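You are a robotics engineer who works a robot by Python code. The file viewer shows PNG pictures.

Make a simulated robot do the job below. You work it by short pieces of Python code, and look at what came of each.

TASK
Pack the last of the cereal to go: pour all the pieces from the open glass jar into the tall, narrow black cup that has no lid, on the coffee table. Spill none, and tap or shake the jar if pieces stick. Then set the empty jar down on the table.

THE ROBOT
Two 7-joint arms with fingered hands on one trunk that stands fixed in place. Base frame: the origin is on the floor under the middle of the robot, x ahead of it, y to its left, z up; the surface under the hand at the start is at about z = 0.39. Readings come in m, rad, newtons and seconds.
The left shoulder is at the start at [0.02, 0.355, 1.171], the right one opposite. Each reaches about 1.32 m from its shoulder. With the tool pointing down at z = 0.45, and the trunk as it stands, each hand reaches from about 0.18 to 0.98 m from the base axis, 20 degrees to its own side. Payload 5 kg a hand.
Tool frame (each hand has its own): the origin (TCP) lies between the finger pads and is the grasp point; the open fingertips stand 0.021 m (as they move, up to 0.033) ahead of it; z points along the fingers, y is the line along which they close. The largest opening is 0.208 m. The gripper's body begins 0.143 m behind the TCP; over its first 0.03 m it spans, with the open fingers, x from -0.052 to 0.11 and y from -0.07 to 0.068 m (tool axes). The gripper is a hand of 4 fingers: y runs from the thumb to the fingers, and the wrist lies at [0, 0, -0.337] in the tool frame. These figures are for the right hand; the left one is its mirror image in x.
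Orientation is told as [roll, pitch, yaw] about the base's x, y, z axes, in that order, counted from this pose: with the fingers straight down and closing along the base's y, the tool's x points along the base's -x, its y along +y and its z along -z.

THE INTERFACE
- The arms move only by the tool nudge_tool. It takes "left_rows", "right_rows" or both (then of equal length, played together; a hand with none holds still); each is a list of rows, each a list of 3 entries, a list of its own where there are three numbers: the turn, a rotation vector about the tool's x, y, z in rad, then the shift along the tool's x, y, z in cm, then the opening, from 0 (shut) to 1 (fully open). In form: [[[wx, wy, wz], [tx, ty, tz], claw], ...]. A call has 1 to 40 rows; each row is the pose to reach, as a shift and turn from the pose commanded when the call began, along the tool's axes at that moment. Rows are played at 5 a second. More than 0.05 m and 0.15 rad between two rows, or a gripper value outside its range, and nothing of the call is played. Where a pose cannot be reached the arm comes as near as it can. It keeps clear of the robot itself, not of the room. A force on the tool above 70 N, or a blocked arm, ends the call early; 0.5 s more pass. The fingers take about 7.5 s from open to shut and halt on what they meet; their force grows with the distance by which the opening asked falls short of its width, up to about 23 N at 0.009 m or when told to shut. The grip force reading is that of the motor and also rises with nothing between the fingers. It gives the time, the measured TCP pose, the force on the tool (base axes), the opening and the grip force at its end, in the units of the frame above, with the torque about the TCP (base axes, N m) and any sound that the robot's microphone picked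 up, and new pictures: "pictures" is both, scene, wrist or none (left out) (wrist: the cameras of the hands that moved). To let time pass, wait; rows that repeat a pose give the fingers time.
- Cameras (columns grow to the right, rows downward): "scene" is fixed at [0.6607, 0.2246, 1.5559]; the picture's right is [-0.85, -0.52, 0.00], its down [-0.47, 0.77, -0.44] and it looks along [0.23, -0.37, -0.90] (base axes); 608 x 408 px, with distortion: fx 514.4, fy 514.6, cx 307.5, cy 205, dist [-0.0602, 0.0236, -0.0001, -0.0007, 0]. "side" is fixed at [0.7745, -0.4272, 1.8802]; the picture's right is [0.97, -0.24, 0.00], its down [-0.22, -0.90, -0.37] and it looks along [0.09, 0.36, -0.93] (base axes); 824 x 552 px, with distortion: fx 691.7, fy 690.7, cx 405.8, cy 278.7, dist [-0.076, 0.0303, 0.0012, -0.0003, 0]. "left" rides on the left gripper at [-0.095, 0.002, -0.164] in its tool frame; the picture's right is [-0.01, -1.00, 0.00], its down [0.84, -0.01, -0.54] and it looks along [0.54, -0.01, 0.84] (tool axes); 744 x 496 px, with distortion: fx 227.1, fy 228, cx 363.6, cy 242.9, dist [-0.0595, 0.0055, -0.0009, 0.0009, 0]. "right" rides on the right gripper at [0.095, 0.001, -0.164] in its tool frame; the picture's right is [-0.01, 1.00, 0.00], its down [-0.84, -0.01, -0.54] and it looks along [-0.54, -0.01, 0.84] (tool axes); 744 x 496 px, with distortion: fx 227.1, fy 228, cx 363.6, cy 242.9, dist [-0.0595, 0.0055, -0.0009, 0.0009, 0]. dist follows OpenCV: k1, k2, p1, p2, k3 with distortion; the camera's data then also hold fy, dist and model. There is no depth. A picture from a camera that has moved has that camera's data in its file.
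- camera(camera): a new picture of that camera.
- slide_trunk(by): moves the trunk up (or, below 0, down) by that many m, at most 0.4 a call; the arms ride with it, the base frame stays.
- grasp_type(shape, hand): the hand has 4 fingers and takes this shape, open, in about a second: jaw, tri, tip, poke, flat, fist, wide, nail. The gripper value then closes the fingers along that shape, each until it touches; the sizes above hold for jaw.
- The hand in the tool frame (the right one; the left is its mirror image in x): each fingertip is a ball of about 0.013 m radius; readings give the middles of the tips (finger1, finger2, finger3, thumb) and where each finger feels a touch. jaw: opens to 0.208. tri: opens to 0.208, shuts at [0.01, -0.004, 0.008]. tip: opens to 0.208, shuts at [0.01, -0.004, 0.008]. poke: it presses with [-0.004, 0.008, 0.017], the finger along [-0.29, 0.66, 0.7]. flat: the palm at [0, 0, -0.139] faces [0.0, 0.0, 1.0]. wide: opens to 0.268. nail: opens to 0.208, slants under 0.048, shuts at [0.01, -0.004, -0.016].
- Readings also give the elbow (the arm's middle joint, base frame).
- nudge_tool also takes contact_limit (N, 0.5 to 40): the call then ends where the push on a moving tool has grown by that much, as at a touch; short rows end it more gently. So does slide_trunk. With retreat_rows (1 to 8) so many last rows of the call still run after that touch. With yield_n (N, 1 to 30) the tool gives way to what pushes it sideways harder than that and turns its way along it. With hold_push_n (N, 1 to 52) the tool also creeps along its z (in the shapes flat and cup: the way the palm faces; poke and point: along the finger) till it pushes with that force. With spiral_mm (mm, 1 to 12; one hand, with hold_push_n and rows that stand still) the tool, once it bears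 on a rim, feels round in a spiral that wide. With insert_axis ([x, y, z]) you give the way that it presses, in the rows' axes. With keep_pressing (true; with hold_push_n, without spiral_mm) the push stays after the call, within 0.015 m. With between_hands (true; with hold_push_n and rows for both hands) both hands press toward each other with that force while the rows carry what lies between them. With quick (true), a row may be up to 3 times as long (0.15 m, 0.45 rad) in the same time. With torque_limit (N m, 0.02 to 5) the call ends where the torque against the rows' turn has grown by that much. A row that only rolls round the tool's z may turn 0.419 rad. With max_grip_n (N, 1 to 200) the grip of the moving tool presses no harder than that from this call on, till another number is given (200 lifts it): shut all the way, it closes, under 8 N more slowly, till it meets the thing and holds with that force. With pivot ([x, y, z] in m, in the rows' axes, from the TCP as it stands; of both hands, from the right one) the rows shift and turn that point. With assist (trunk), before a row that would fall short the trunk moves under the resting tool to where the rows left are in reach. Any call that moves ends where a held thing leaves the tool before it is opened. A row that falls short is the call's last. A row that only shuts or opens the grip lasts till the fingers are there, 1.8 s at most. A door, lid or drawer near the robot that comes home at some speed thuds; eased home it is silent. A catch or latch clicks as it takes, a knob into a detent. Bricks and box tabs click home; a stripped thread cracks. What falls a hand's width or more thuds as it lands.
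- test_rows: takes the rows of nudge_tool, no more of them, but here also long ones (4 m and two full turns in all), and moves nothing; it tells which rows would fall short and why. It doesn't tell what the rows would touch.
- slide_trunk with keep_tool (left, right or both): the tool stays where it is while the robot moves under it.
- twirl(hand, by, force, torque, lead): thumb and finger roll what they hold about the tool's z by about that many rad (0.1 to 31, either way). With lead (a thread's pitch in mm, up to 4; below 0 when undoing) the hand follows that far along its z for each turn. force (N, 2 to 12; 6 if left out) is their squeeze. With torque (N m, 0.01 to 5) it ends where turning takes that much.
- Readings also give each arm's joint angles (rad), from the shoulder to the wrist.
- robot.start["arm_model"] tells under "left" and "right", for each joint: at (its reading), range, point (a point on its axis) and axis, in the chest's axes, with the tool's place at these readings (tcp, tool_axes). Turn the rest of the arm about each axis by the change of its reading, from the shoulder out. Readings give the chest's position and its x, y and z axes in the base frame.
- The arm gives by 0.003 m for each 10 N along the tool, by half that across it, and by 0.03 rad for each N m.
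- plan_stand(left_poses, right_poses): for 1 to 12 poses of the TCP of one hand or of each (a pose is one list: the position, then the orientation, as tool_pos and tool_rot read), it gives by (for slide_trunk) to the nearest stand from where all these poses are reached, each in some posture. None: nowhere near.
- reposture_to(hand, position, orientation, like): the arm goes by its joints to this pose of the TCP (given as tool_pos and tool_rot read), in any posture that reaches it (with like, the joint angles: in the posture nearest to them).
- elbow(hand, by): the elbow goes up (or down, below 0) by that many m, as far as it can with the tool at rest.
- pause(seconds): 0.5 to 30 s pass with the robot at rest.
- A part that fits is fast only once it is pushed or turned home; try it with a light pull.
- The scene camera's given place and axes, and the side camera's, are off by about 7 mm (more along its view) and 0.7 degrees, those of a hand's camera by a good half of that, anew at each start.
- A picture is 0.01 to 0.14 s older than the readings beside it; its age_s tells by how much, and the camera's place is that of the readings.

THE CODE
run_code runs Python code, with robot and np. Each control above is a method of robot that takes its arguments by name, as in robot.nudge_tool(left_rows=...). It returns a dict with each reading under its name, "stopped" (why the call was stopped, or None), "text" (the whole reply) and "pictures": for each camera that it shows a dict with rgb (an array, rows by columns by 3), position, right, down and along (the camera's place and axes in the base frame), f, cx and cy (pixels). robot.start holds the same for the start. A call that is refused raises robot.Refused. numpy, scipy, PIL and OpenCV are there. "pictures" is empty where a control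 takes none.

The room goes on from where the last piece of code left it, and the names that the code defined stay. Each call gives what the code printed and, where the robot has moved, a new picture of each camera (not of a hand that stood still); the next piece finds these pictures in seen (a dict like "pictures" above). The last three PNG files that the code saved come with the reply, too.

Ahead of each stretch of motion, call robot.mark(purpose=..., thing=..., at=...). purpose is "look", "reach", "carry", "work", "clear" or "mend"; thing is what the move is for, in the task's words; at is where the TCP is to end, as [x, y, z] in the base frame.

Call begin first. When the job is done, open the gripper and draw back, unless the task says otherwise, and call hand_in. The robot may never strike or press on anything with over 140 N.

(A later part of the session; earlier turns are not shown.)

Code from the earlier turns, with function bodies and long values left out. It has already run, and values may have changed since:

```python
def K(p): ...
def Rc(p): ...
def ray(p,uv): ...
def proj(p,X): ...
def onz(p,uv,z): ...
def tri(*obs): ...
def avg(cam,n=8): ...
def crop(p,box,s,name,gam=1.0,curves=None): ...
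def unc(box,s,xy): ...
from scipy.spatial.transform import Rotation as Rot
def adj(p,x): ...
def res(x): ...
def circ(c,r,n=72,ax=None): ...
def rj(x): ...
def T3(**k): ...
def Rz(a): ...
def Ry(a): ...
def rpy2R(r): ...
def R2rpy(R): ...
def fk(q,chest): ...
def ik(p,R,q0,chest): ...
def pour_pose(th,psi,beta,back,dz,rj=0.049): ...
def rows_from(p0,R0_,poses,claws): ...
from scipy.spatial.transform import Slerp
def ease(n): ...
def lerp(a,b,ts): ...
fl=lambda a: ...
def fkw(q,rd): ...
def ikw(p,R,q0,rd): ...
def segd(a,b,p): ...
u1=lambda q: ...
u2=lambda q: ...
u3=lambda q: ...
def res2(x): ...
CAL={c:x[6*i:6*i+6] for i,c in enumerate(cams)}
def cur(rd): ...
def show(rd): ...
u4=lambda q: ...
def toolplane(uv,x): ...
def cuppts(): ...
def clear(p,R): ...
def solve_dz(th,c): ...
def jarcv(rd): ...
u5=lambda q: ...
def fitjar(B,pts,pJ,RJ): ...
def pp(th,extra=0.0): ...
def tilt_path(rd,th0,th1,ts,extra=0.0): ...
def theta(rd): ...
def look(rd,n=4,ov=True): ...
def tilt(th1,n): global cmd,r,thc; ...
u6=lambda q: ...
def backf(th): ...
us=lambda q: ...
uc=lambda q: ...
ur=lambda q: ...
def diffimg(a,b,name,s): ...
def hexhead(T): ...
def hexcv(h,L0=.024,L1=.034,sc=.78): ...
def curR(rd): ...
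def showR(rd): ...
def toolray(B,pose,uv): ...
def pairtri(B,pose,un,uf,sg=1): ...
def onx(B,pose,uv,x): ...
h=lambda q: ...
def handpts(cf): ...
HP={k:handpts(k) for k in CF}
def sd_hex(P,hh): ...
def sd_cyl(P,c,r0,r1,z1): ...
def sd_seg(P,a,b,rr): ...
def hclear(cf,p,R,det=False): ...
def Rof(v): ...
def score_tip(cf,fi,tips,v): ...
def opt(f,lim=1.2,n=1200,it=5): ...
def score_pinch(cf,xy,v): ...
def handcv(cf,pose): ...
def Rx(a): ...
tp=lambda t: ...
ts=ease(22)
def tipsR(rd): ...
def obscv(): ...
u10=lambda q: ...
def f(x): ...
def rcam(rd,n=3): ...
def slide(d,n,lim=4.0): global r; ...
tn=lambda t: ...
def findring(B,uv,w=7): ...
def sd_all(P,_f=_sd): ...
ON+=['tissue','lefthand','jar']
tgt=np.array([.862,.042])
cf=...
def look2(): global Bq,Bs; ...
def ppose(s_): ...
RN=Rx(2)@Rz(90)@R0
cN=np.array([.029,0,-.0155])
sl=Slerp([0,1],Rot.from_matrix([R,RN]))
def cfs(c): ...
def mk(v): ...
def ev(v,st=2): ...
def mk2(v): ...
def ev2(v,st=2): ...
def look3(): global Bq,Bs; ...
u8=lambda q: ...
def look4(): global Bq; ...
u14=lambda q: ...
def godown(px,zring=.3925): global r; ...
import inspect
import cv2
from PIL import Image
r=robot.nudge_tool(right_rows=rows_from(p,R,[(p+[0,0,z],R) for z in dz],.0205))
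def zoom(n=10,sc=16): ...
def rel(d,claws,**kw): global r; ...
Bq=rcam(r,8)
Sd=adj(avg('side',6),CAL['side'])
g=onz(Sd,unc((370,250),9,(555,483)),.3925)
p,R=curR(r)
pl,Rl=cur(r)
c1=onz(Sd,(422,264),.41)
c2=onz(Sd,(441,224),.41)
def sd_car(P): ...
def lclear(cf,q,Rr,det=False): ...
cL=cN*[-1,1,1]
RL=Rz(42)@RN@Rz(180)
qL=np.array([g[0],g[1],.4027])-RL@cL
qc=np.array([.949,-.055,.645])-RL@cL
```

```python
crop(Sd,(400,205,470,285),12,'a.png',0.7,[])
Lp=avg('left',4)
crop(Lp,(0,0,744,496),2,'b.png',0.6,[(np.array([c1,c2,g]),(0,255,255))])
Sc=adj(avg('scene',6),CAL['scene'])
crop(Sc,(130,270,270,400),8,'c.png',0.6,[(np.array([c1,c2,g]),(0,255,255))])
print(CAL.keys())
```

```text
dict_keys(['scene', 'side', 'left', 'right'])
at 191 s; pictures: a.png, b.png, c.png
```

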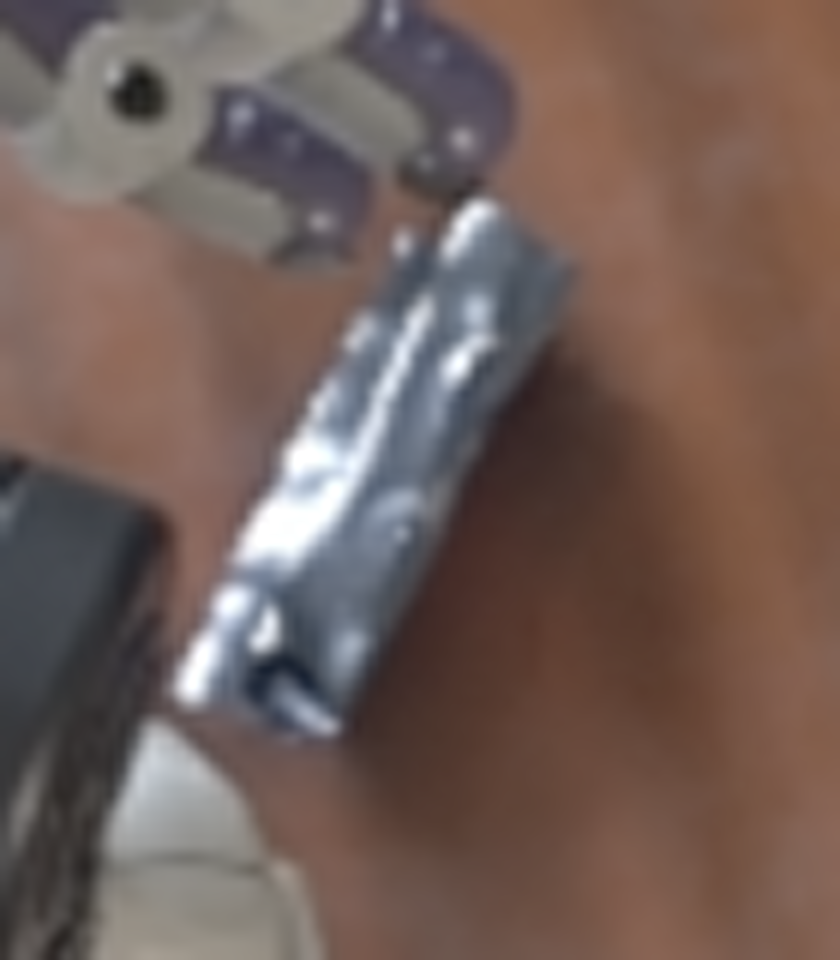

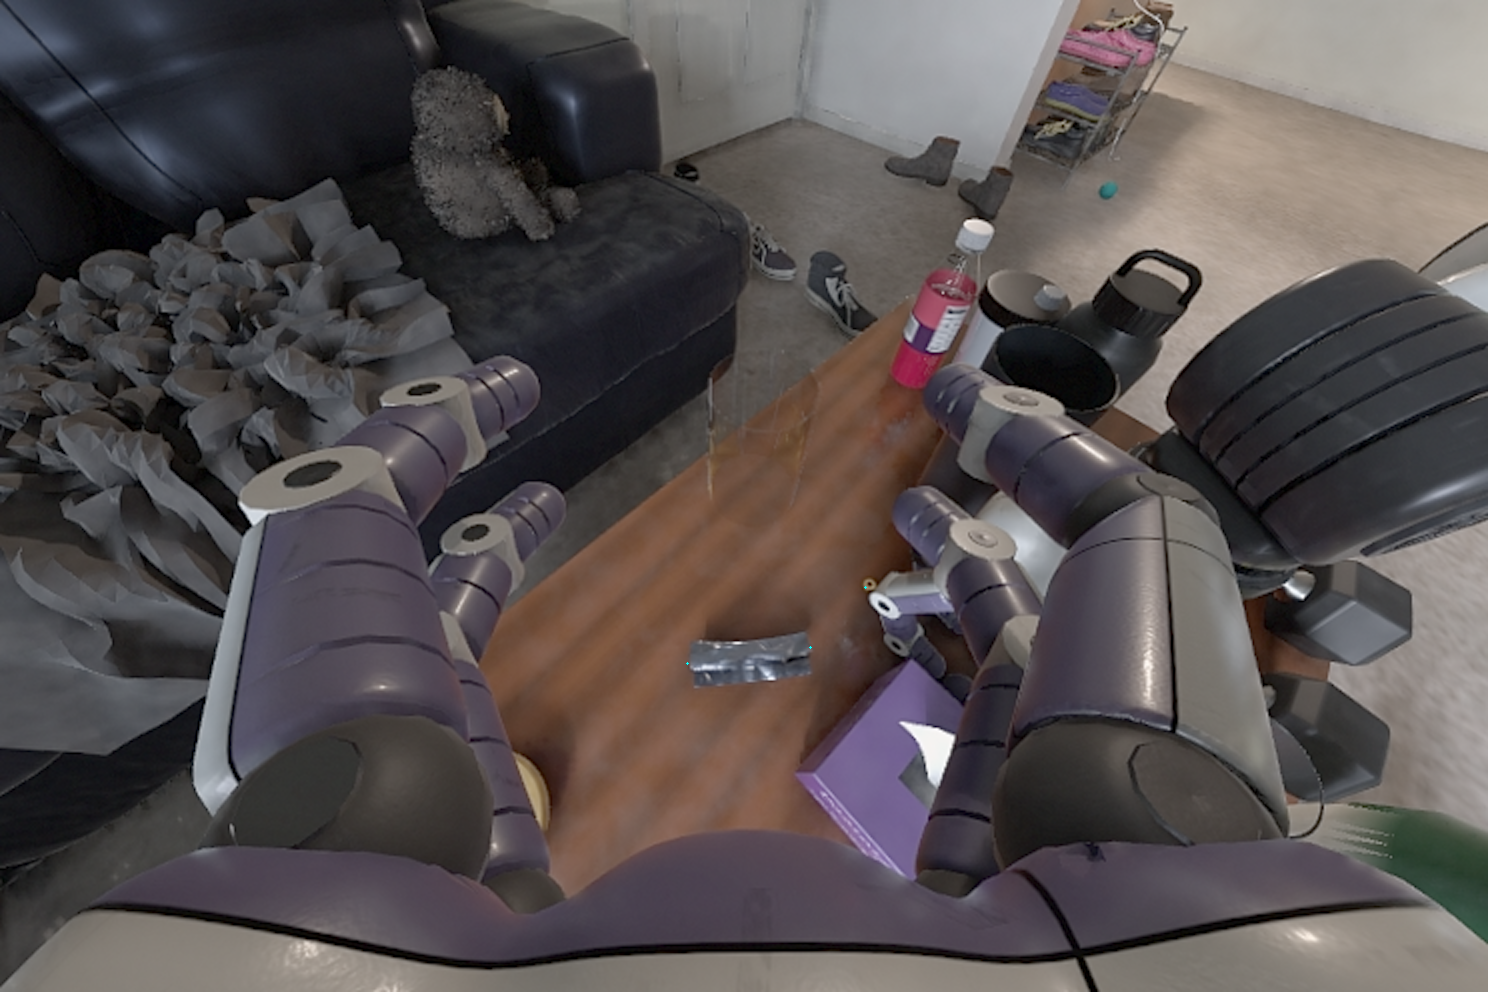

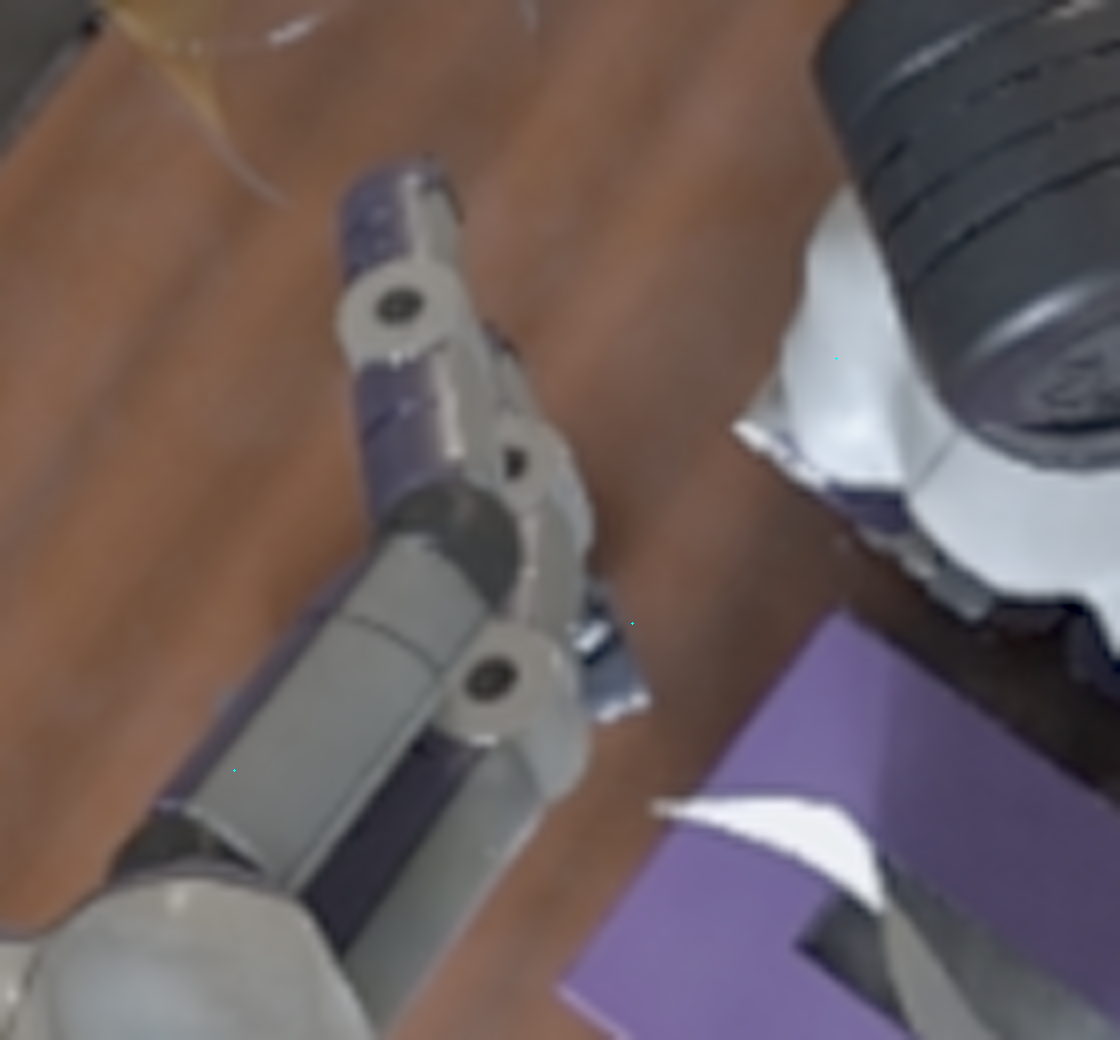

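```python
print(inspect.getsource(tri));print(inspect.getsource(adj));print(CAL['left'])
La=adj(Lp,CAL['left'])
try:
    print(tri([(Sd,unc((400,205),12,(178,695))),(Sc,unc((130,270),8,(650,703))),(La,unc((0,0),2,(812,675)))]))
    print(tri([(Sd,unc((400,205),12,(345,738))),(La,unc((0,0),2,(810,632)))]))
    print(tri([(Sd,unc((400,205),12,(578,265))),(La,unc((0,0),2,(692,640)))]))
    print(tri([(Sd,unc((370,250),9,(555,483))),(La,unc((0,0),2,(869,585)))]))
except Exception as e: print(e)
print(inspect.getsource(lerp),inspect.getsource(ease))
```

```text
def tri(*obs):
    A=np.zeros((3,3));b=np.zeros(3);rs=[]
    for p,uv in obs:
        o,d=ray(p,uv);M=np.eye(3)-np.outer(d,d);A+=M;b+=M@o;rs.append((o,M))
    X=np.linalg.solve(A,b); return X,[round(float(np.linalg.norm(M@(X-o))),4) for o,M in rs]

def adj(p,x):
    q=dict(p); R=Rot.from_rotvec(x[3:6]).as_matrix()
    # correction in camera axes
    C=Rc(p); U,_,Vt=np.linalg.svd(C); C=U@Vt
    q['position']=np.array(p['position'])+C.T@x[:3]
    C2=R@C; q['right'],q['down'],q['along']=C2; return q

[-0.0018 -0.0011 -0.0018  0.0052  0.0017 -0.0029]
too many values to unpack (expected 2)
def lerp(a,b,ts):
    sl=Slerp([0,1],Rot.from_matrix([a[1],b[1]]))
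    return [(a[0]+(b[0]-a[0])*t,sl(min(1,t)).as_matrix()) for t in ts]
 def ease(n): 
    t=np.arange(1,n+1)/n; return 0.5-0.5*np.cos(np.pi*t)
at 191 s; pictures: none, as the robot has not moved
```

```python
wA=tri((Sd,unc((400,205),12,(178,695))),(Sc,unc((130,270),8,(650,703))),(La,unc((0,0),2,(812,675))));print(wA)
wB=tri((Sd,unc((400,205),12,(345,738))),(La,unc((0,0),2,(810,632))));print(wB)
wC=tri((Sd,unc((400,205),12,(578,265))),(La,unc((0,0),2,(692,640))));print(wC)
print(tri((Sd,unc((370,250),9,(555,483))),(La,unc((0,0),2,(869,585)))))
e1=(wC[0]-wB[0])*[1,1,0];Lw=np.linalg.norm(e1);e1/=Lw;e2=np.cross([0,0,1],e1);Ww=(wA[0]-wB[0])@e2;ztop=max(wA[0][2],wB[0][2],.403)+.003
wc=wB[0]+e1*Lw/2+e2*Ww/2;wc[2]=.39;print(wc,Lw,Ww,ztop)
def sd_car(P):
    d=np.abs((P-wc)@np.array([e1,e2,[0,0,1]]).T)-[Lw/2+.002,Ww/2+.002,ztop-.39]
    return np.linalg.norm(np.maximum(d,0),axis=1)+np.minimum(d.max(1),0)
for yaw in (115,120,125,130,135,140,145):
    Rr=Rz(yaw-90)@RN@Rz(180)
    q=np.array([g[0],g[1],.4027])-Rr@cL
    print(yaw,q,lclear('nail',q,Rr,True))
# right hand out
from scipy.interpolate import make_interp_spline as mis
def bez(P,t):
    P=[np.array(x,float) for x in P]
    while len(P)>1:P=[a+(b-a)*t for a,b in zip(P,P[1:])]
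    return P[0]
endR=np.array([.62,-.30,.66])
PR=[p,p+[0,0,.16],p+[0,0,.26],p+[-.03,-.03,.30],endR]
posR=[(bez(PR,t),R) for t in ease(20)]
print([round(float(hclear('nail',*x)),3) for x in posR]);print(np.round([x[0] for x in posR],3))
print([round(float(hclear('j89',*x)),3) for x in posR])
print(robot.test_rows(right_rows=rows_from(p,R,posR,.05))['text'])
```

```text
(array([0.9407, 0.1837, 0.3939]), [0.0006, 0.002, 0.0025])
(array([0.9665, 0.1607, 0.4095]), [0.0018, 0.0018])
(array([1.0362, 0.245 , 0.4155]), [0.0005, 0.0005])
(array([0.9536, 0.0759, 0.3943]), [0.0006, 0.0006])
[0.988  0.2139 0.39  ] 0.10938537382871028 0.034583294223857634 0.41254472758502414
115 [0.942  0.1032 0.3882] {'cup': 0.0123, 'box': 0.0097, 'tissue': 0.0399, 'car': -0.0026, 'jar': 0.0252}
120 [0.9397 0.102  0.3882] {'cup': 0.0175, 'box': 0.0135, 'tissue': 0.0396, 'car': -0.0073, 'jar': 0.0306}
125 [0.9375 0.1006 0.3882] {'cup': 0.0231, 'box': 0.018, 'tissue': 0.0398, 'car': -0.0088, 'jar': 0.0366}
130 [0.9355 0.099  0.3882] {'cup': 0.029, 'box': 0.0229, 'tissue': 0.0377, 'car': -0.0088}
135 [0.9336 0.0973 0.3882] {'cup': 0.0266, 'box': 0.0181, 'tissue': 0.0365, 'car': -0.0062}
140 [0.9318 0.0954 0.3882] {'cup': 0.0237, 'box': 0.0135, 'tissue': 0.0324, 'car': -0.0022}
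145 [0.9302 0.0934 0.3882] {'cup': 0.0186, 'box': 0.0098, 'tissue': 0.0286, 'car': 0.0026}
[0.014, 0.014, 0.013, 0.012, 0.014, 0.027, 0.028, 0.029, 0.032, 0.037, 0.048, 0.064, 0.087, 0.1, 0.106, 0.129, 0.152, 0.173, 0.189, 0.188]
[[ 0.852  0.071  0.392]
 [ 0.852  0.071  0.404]
 [ 0.852  0.071  0.422]
 [ 0.852  0.071  0.446]
 [ 0.851  0.071  0.474]
 [ 0.85   0.07   0.505]
 [ 0.849  0.068  0.536]
 [ 0.845  0.063  0.566]
 [ 0.839  0.055  0.594]
 [ 0.83   0.041  0.618]
 [ 0.816  0.02   0.637]
 [ 0.798 -0.008  0.651]
 [ 0.774 -0.045  0.661]
 [ 0.747 -0.088  0.666]
 [ 0.718 -0.137  0.668]
 [ 0.688 -0.186  0.667]
 [ 0.661 -0.231  0.665]
 [ 0.639 -0.268  0.663]
 [ 0.625 -0.292  0.661]
 [ 0.62  -0.3    0.66 ]]
[0.01, 0.009, 0.009, 0.008, 0.008, 0.015, 0.02, 0.025, 0.023, 0.023, 0.029, 0.043, 0.067, 0.085, 0.089, 0.114, 0.14, 0.164, 0.165, 0.164]
every row is in reach
right fingertips at the last pose, as now bent (base frame): [[0.605, -0.328, 0.676], [0.607, -0.27, 0.678], [0.636, -0.27, 0.678], [0.635, -0.328, 0.675]]
at 191 s; pictures: scene, side
```

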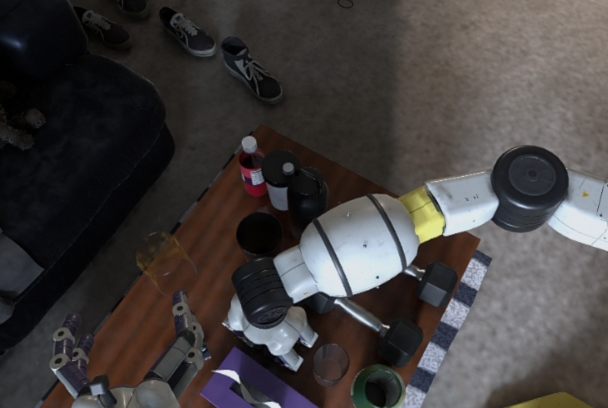

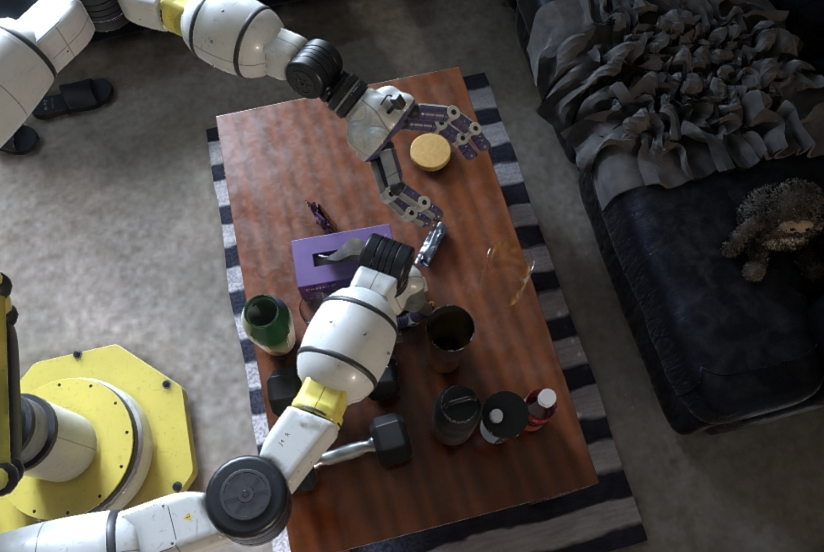

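```python
RL=Rz(52)@RN@Rz(180);gL=np.array([.954,.076,.4027]);qL=gL-RL@cL
qc=np.array([.949,-.055,.645])-RL@cL
Ls=[(pl,Rl),(pl,Rl),(qL+[0,0,.28],RL),(qL+[0,0,.14],RL),(qL,RL),(qL+[0,0,.26],RL),(qc,RL)]
Rs=[(p+[0,0,.25],R)]+[(endR,R)]*6
print(robot.test_rows(left_rows=rows_from(pl,Rl,Ls,.1),right_rows=rows_from(p,R,Rs,.1))['text'])
H=HP['nail'];print(H[(H[:,0]>.02)&(H[:,0]<.04)&(H[:,1]>0)&(H[:,2]>-.14)])
```

```text
every row is in reach
left fingertips at the last pose, as now bent (base frame): [[1.004, 0.018, 0.62], [0.958, 0.053, 0.623], [0.847, -0.089, 0.622], [0.893, -0.125, 0.62]]
right fingertips at the last pose, as now bent (base frame): [[0.605, -0.328, 0.676], [0.607, -0.27, 0.678], [0.636, -0.27, 0.678], [0.635, -0.328, 0.675]]
[[ 0.029   0.026  -0.016   0.013 ]
 [ 0.029   0.0342 -0.0192  0.0135]
 [ 0.029   0.0423 -0.0225  0.014 ]
 [ 0.029   0.0505 -0.0258  0.0145]
 [ 0.029   0.0587 -0.029   0.015 ]
 [ 0.029   0.0628 -0.0373  0.0155]
 [ 0.029   0.0668 -0.0457  0.016 ]
 [ 0.029   0.0708 -0.054   0.0165]
 [ 0.029   0.0749 -0.0623  0.017 ]
 [ 0.029   0.079  -0.0707  0.0175]
 [ 0.029   0.083  -0.079   0.018 ]
 [ 0.029   0.0794 -0.0879  0.0182]
 [ 0.029   0.0757 -0.0968  0.0185]
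 [ 0.029   0.0721 -0.1056  0.0187]
 [ 0.029   0.0685 -0.1145  0.019 ]
 [ 0.029   0.0649 -0.1234  0.0192]
 [ 0.029   0.0612 -0.1322  0.0195]]
at 191 s; pictures: scene, side
```

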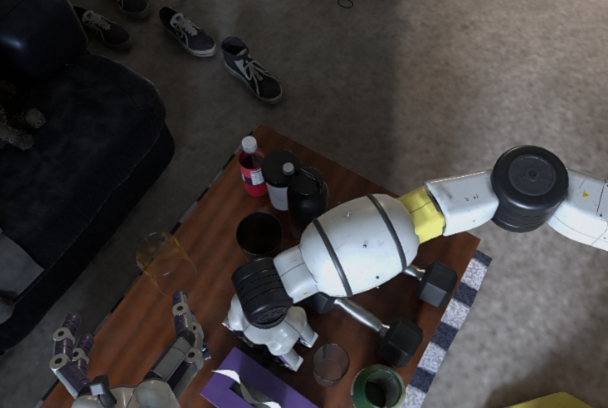

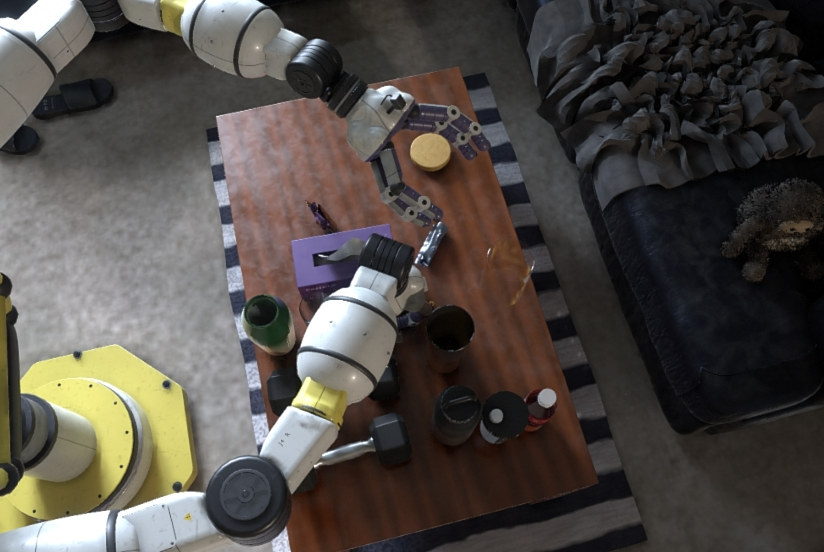

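```python
robot.mark(purpose="clear",thing="spilled cereal piece",at=fl(endR))
cl=[.05,.075,.1,.12,.12]+list(np.linspace(.147,.52,15))
r=robot.nudge_tool(right_rows=rows_from(p,R,posR,cl))
print(r['stopped'],r['right_tool_pos'],r['right_width'])
if not r['stopped']:
    robot.mark(purpose="mend",thing="spilled cereal piece",at=fl(qL))
    r=robot.grasp_type(shape='nail',hand='left')
    print(r['text'])
pl,Rl=cur(r)
# plan: turn down over the spot while closing, then sink
n=40;ts=np.arange(1,n+1)/n
sm=lambda x:(lambda y:y*y*(3-2*y))(np.clip(x,0,1))
sl=Slerp([0,1],Rot.from_matrix([Rl,RL]))
tgt=qL+[0,0,.028]
posL=[(np.r_[pl[:2]+(tgt[:2]-pl[:2])*sm(t/.62),pl[2]+(tgt[2]-pl[2])*sm((t-.35)/.65)],sl(sm(t/.62)).as_matrix()) for t in ts]
clL=np.maximum(.085,1-np.arange(1,n+1)*.2/7.0)
cf=lambda c:'open' if c>.8 else 'j170' if c>.62 else 'j133' if c>.40 else 'j89' if c>.12 else 'nail'
print([round(float(lclear(cf(c+.04),*x)),3) for x,c in zip(posL,clL)])
print([round(float(lclear('nail',*x)),3) for x,c in zip(posL,clL)])
print(robot.test_rows(left_rows=rows_from(pl,Rl,posL,clL))['text'])
```

```text
Traceback (most recent call last):
  File "code89", line 3, in <module>
    r=robot.nudge_tool(right_rows=rows_from(p,R,posR,cl))
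Refused: row 14 steps farther than a row can; nothing moved
at 191 s; pictures: scene, side
```

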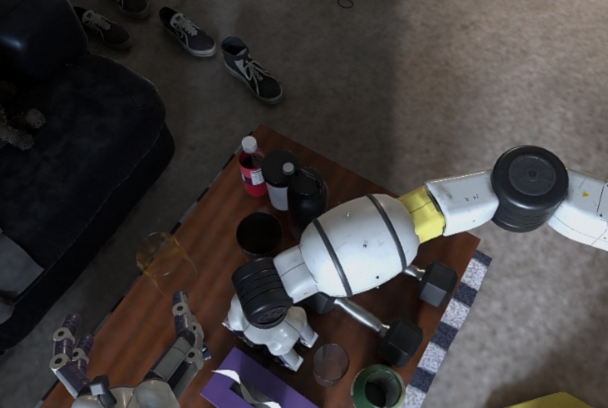

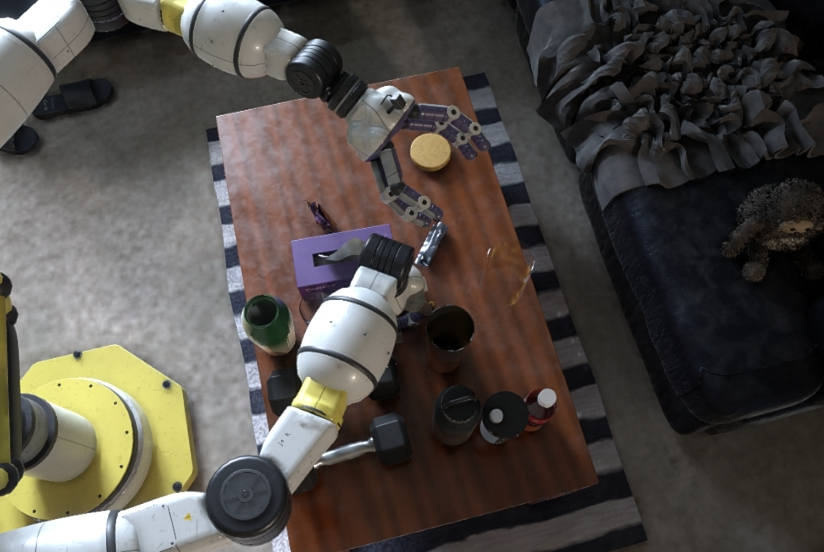

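```python
posR=[(bez(PR,t),R) for t in ease(25)]
robot.mark(purpose="clear",thing="spilled cereal piece",at=fl(endR))
cl=[.0203,.05,.075,.1,.12,.12]+list(np.linspace(.147,.62,19))
r=robot.nudge_tool(right_rows=rows_from(p,R,posR,cl))
print(r['stopped'],r['right_tool_pos'],r['right_width'])
if not r['stopped']:
    robot.mark(purpose="mend",thing="spilled cereal piece",at=fl(qL))
    r=robot.grasp_type(shape='nail',hand='left')
    print(r['text'])
pl,Rl=cur(r)
# plan: turn down over the spot while closing, then sink
n=40;ts=np.arange(1,n+1)/n
sm=lambda x:(lambda y:y*y*(3-2*y))(np.clip(x,0,1))
sl=Slerp([0,1],Rot.from_matrix([Rl,RL]))
tgt=qL+[0,0,.028]
posL=[(np.r_[pl[:2]+(tgt[:2]-pl[:2])*sm(t/.62),pl[2]+(tgt[2]-pl[2])*sm((t-.35)/.65)],sl(sm(t/.62)).as_matrix()) for t in ts]
clL=np.maximum(.085,1-np.arange(1,n+1)*.2/7.0)
cf=lambda c:'open' if c>.8 else 'j170' if c>.62 else 'j133' if c>.40 else 'j89' if c>.13 else 'nail'
print([round(float(lclear(cf(c+.04),*x)),3) for x,c in zip(posL,clL)])
print([round(float(lclear('nail',*x)),3) for x,c in zip(posL,clL)])
print(robot.test_rows(left_rows=rows_from(pl,Rl,posL,clL))['text'])
```

```text
None [0.6206, -0.2989, 0.6601] 0.1274
time: 197.5
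left_tool_pos: [1.0193, 0.2183, 0.6802]
left_tool_rot: [-0.012, -1.143, -0.776]
left_ft_force: [-0.1, 0.1, 0.0]
left_moment: [-0.01, -0.02, -0.01]
left_width: 0.2046
left_grasp_force: 0.0
left_shape: nail
left_fingertips: [[-0.029, 0.116, 0.0084], [0.0289, 0.1168, 0.0083], [0.0291, -0.1174, 0.009], [-0.029, -0.1162, 0.0086]]
left_joint angles: [1.71, 0.846, -1.628, 1.55, 1.785, -0.379, 1.342]
left_elbow: [0.4206, 0.7153, 0.851]
right_tool_pos: [0.6208, -0.2987, 0.6599]
right_tool_rot: [0.006, -0.038, 1.568]
right_ft_force: [0.1, 0.6, 0.7]
right_moment: [0.0, 0.02, -0.04]
right_width: 0.1274
right_grasp_force: 0.1
right_shape: nail
right_fingertips: [[0.0286, 0.0771, 0.0085], [-0.029, 0.0771, 0.009], [-0.0284, -0.0773, 0.0086], [0.029, -0.0774, 0.0086]]
right_joint angles: [1.878, 0.869, -1.463, 2.012, -1.351, 1.705, 1.169]
right_elbow: [0.4048, -0.7214, 0.9141]
trunk travel left (down, up): [-0.229, 0.392]
chest position: [0.0355, 0.0002, 0.8533]
chest axes: [[0.99, 0.0, -0.1409], [0.0, 1.0, 0.0], [0.1409, 0.0, 0.99]]
[0.088, 0.088, 0.089, 0.09, 0.092, 0.095, 0.097, 0.101, 0.098, 0.102, 0.101, 0.094, 0.088, 0.081, 0.082, 0.074, 0.064, 0.054, 0.044, 0.035, 0.028, 0.023, 0.023, 0.02, 0.018, 0.015, 0.013, 0.013, 0.014, 0.015, 0.016, 0.013, 0.012, 0.012, 0.012, 0.012, 0.012, 0.012, 0.012, 0.012]
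[0.099, 0.1, 0.1, 0.1, 0.101, 0.101, 0.102, 0.103, 0.105, 0.106, 0.107, 0.108, 0.11, 0.113, 0.115, 0.112, 0.102, 0.091, 0.079, 0.067, 0.055, 0.043, 0.034, 0.028, 0.023, 0.019, 0.015, 0.014, 0.015, 0.016, 0.017, 0.013, 0.012, 0.012, 0.012, 0.012, 0.012, 0.012, 0.012, 0.012]
every row is in reach
left fingertips at the last pose, as now bent (base frame): [[1.025, 0.169, 0.407], [0.98, 0.205, 0.409], [0.836, 0.021, 0.408], [0.882, -0.015, 0.406]]
at 197 s; pictures: scene, right, left, side
```

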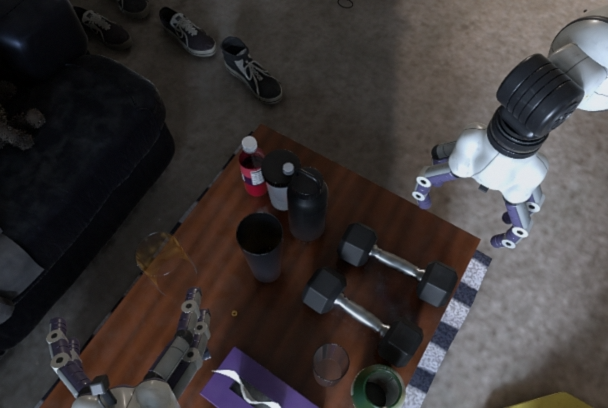

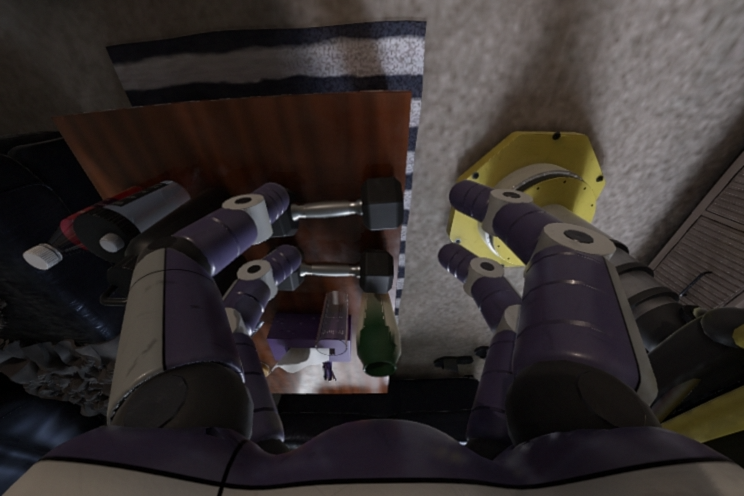

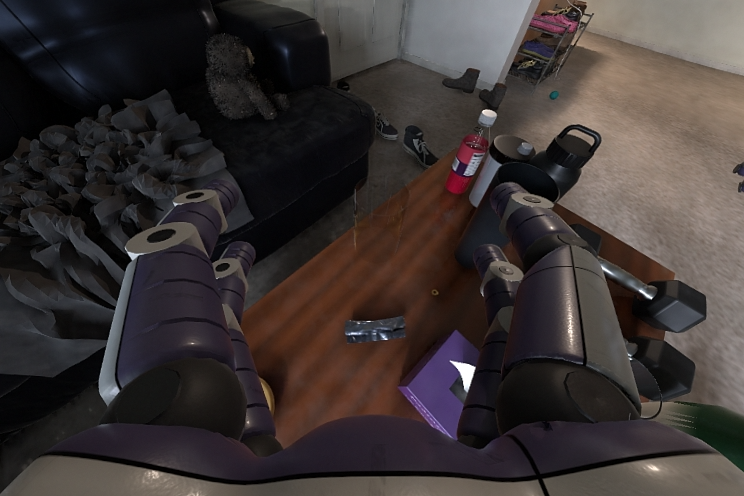

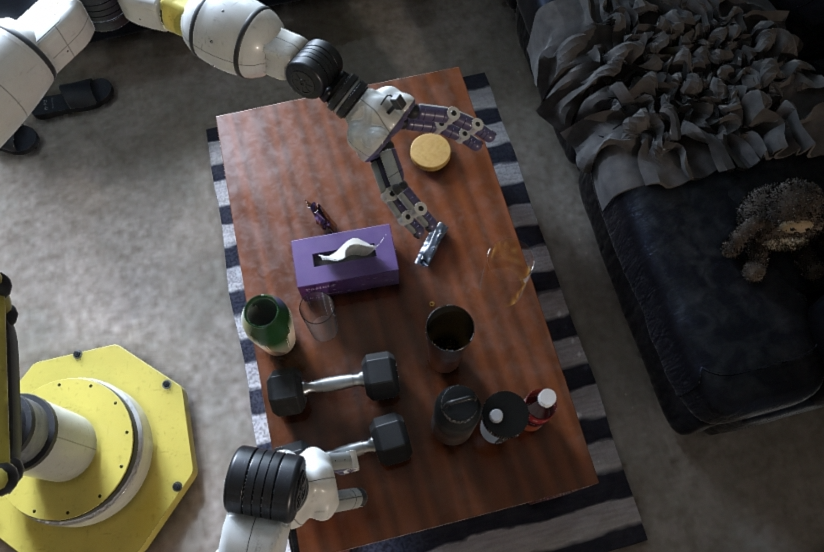

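```python
robot.mark(purpose="mend",thing="spilled cereal piece",at=fl(tgt))
r=robot.nudge_tool(left_rows=rows_from(pl,Rl,posL,np.maximum(clL,.1)),max_grip_n=200)
def showL(rd): print('\n'.join(l for l in rd['text'].split('\n') if not l.startswith(('right','chest','trunk'))))
def tipsL(rd): p,R=cur(rd); return np.array(rd['left_fingertips'])@R.T+p
showL(r);print(tipsL(r))
def lookL(n=8):
    global Lq
    Lq=adj(avg('left',n),CAL['left']);t=tipsL(r);m=(t[0]+t[3])/2
    crop(Lq,(320,160,410,245),14,'a.png',0.5,[(circ(m-[0,0,.0107],.0065,24),(0,255,255)),(circ(t[0],.013,40),(255,0,0)),(circ(t[3],.013,40),(255,0,0))])
lookL()
```

```text
time: 205.7
left_tool_pos: [0.9312, 0.0954, 0.4177]
left_tool_rot: [-0.001, 0.031, -0.663]
left_ft_force: [-0.5, 0.6, 0.4]
left_moment: [0.03, -0.05, -0.02]
left_width: 0.0204
left_grasp_force: 0.0
left_shape: nail
left_fingertips: [[-0.0286, 0.023, -0.0158], [0.0294, 0.0217, -0.016], [0.0287, -0.0234, -0.0162], [-0.0302, -0.0237, -0.015]]
left_joint angles: [1.752, 0.075, -1.946, 0.82, 1.864, -1.361, 1.609]
left_elbow: [0.5674, 0.3572, 0.8571]
left joints allow a turn about the tool's z of: [4.538, -1.396]
[[0.9683 0.0956 0.4326]
 [0.9218 0.1303 0.4346]
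 [0.8946 0.0943 0.4348]
 [0.9408 0.0579 0.4318]]
at 206 s; pictures: scene, left, side, a.png
```

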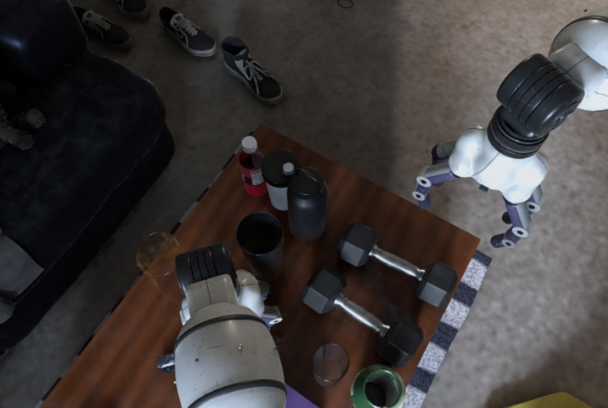

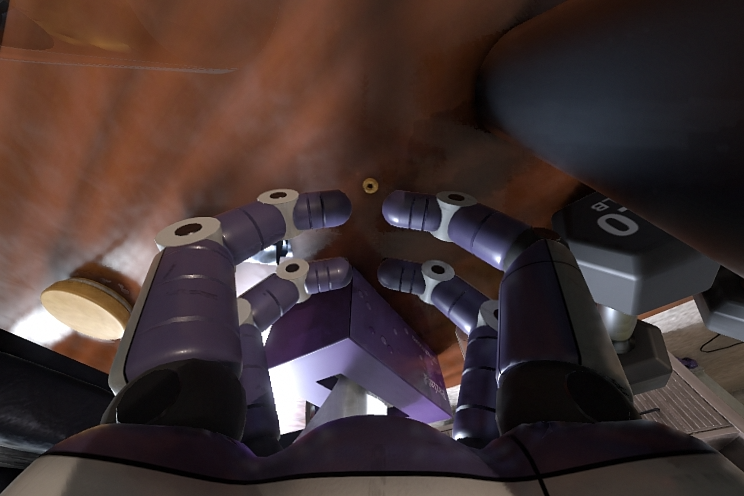

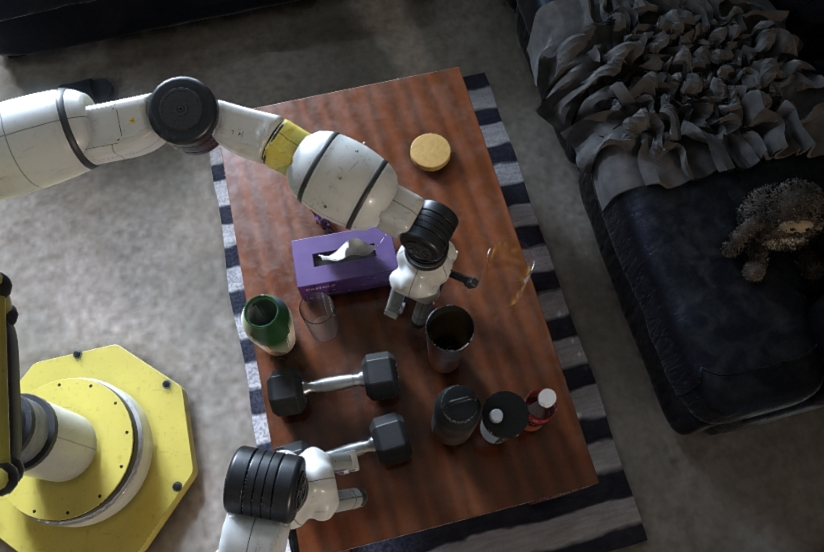

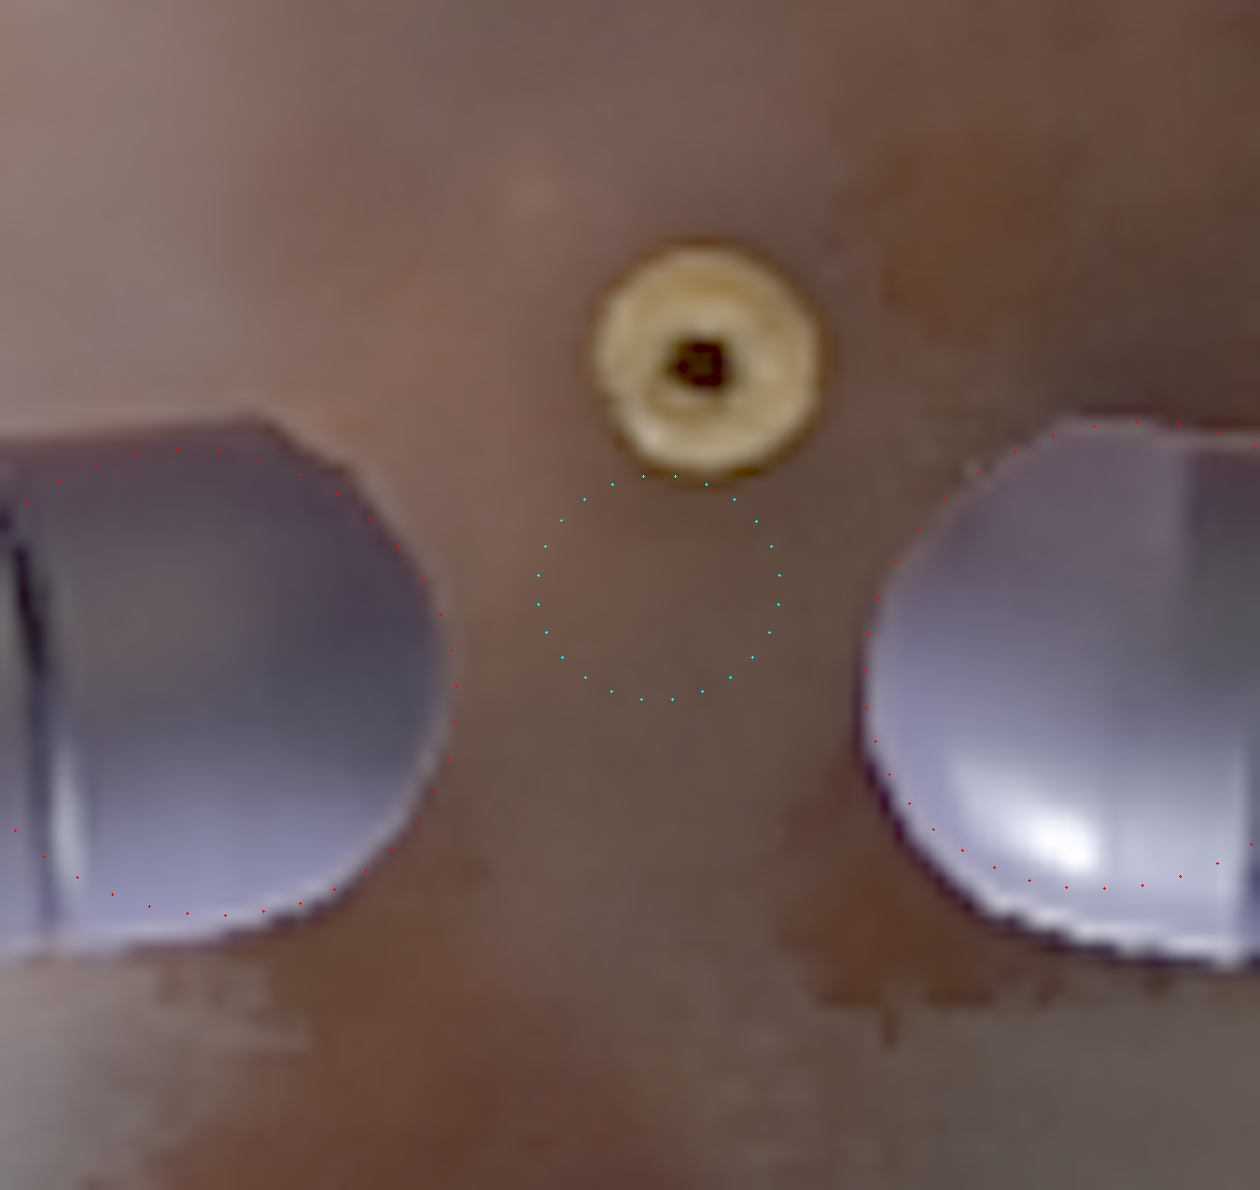

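```python
uL=lambda q:unc((320,160),14,q)
def downL(px,claw=.075):
    global r
    p,R=cur(r);m=p+R@np.array([-.0288,0,-.0158])
    Lq2=dict(Lq)
    g=onz(Lq2,uL(px),.3925);d=g-m;print(g,d)
    H=m[2]-.4035
    dz=[H*.08,H*.3,H*.6,H*.85,H-.001,H,H+.001,H+.002,H+.003,H+.004,H+.005]
    robot.mark(purpose="mend",thing="spilled cereal piece",at=fl(p+np.r_[d[:2],-H]))
    r=robot.nudge_tool(left_rows=rows_from(p,R,[(p+np.r_[d[:2]*min(1,(i+1)/3),-z],R) for i,z in enumerate(dz)],claw),contact_limit=2.5)
    print(r['stopped'],r['left_ft_force'],r.get('left_touch'),r['left_tool_pos'])
print(np.linalg.norm(onz(Lq,uL((590,357)),.3925)-onz(Lq,uL((825,357)),.3925)))
downL((707,358),.085)
print(tipsL(r));lookL()
```

```text
0.014299993533223473
[0.9541 0.0729 0.3925] [-0.0002 -0.0045 -0.0401]
stopped in row 8 (left hand): the force on the tool changed by as much as was asked; the commanded pose now lies on the row's line, as far along as the tool got [0.4, 0.1, 1.1] [[-0.0308, 0.0195, -0.0025], None, None, None] [0.9308, 0.0907, 0.3875]
[[0.9676 0.0894 0.4025]
 [0.9222 0.1256 0.4045]
 [0.8945 0.0913 0.4041]
 [0.9409 0.0549 0.4021]]
at 208 s; pictures: scene, left, side, a.png
```

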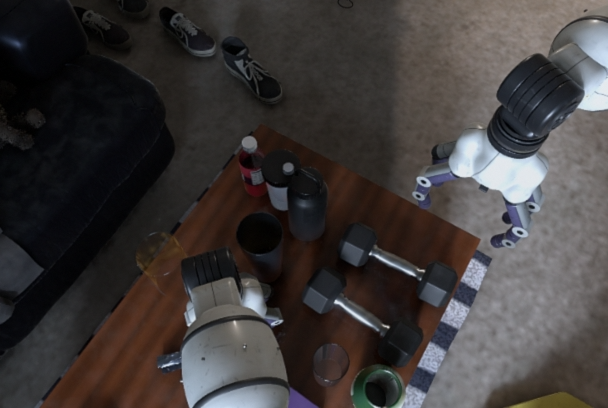

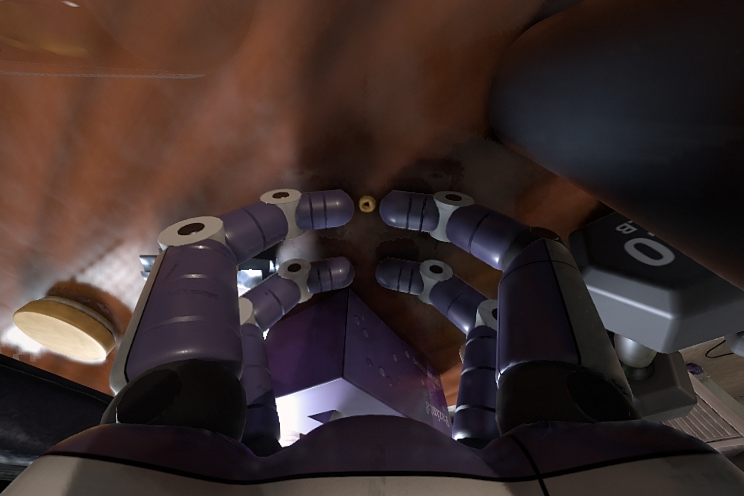

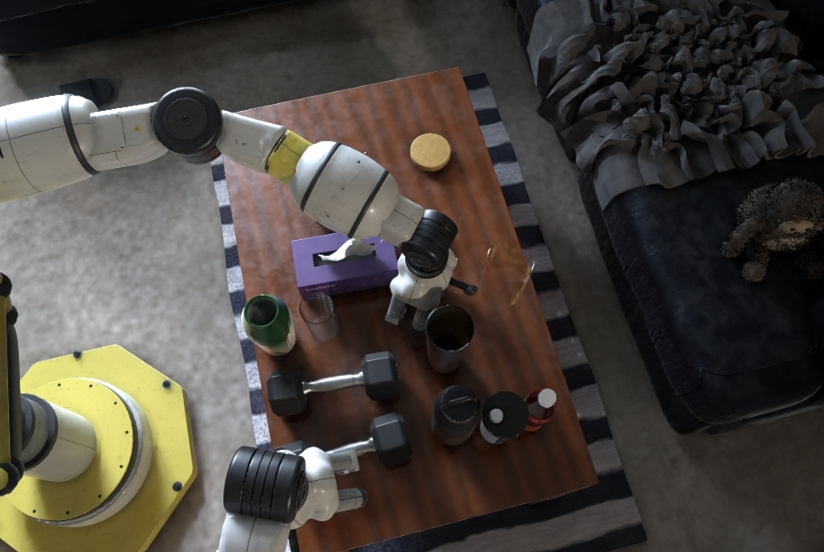

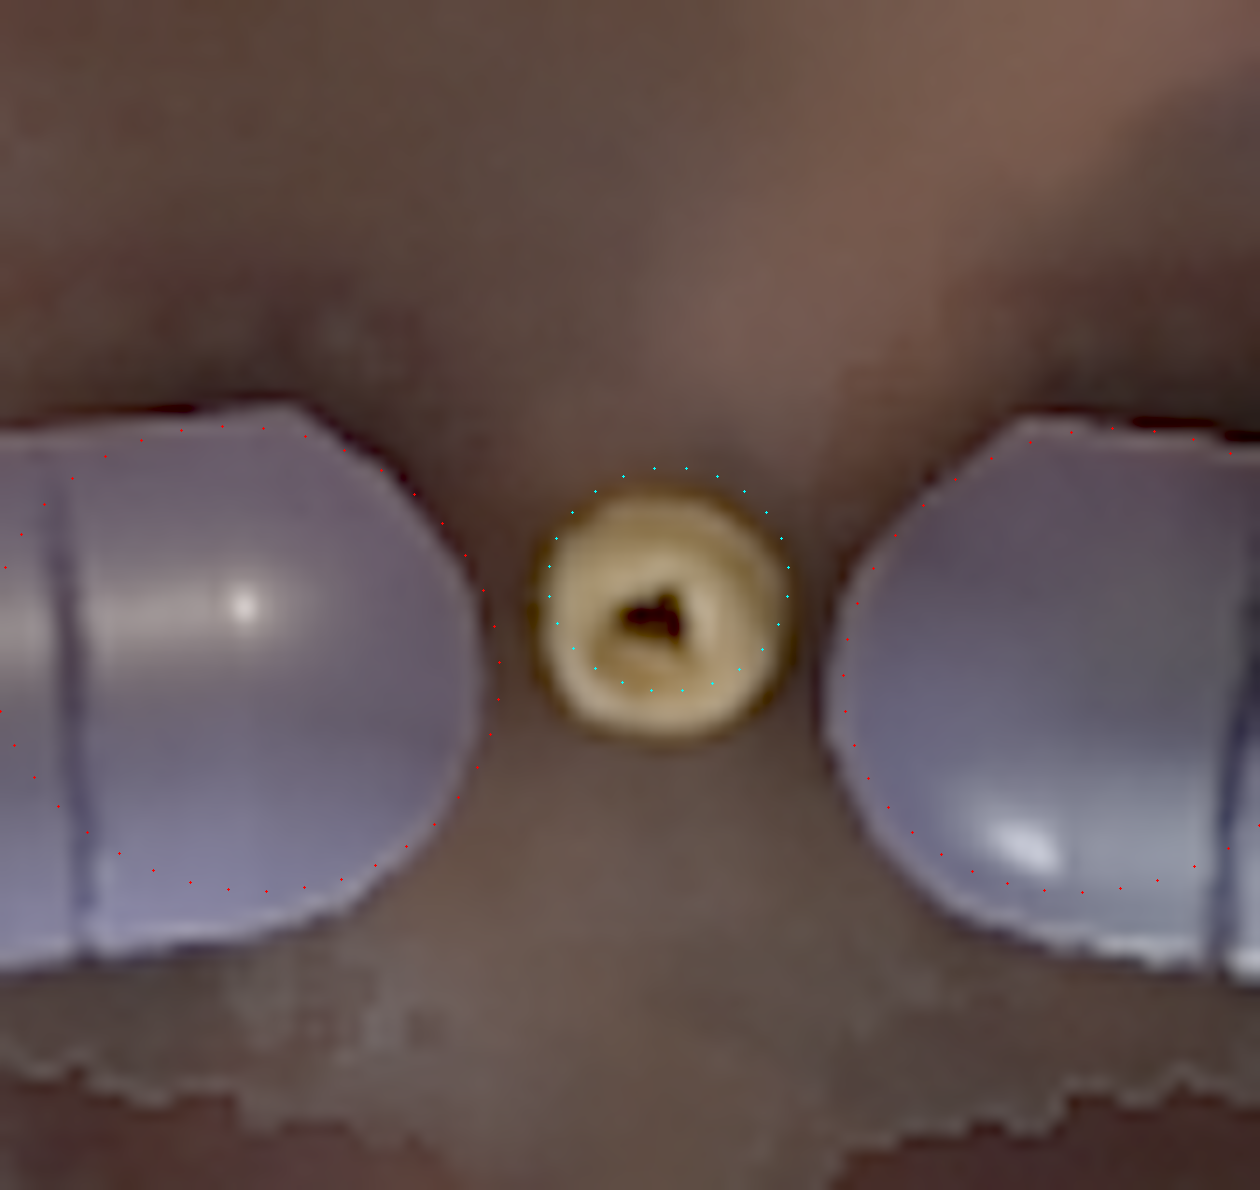

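```python
def relL(d,claws,**kw):
    global r
    p,R=cur(r);d=np.atleast_2d(d)
    r=robot.nudge_tool(left_rows=rows_from(p,R,[(p+x,R) for x in d],claws),**kw)
    print(r['stopped'],r['left_tool_pos'],r['left_width'],r['left_ft_force'],r.get('left_touch'),r['left_grasp_force'])
def zoomL(n=6,sc=16):
    c=np.asarray(avg('left',n)['rgb']).astype(float)[183:221,348:386]
    c=np.clip((c/130)**0.65*255,0,255).astype(np.uint8)
    return cv2.resize(c,None,fx=sc,fy=sc,interpolation=cv2.INTER_LANCZOS4)
Z=[zoomL()]
robot.mark(purpose="mend",thing="spilled cereal piece",at=fl(cur(r)[0]+[0,0,.007]))
relL([[0,0,0]]*3,[.067,.051,.035]);Z.append(zoomL())
relL([[0,0,z] for z in (.0005,.0015,.003,.0048,.0063,.007)],.035);Z.append(zoomL())
Image.fromarray(np.hstack(Z[-3:])).save('b.png');lookL()
```

```text
None [0.9307, 0.0905, 0.3874] 0.0062 [-0.7, -0.8, 0.8] [[-0.0304, 0.0149, -0.0023], None, None, None] 0.2
None [0.9306, 0.0913, 0.3941] 0.0067 [0.0, -0.4, 0.1] None 0.0
at 211 s; pictures: scene, left, side, b.png, a.png
```

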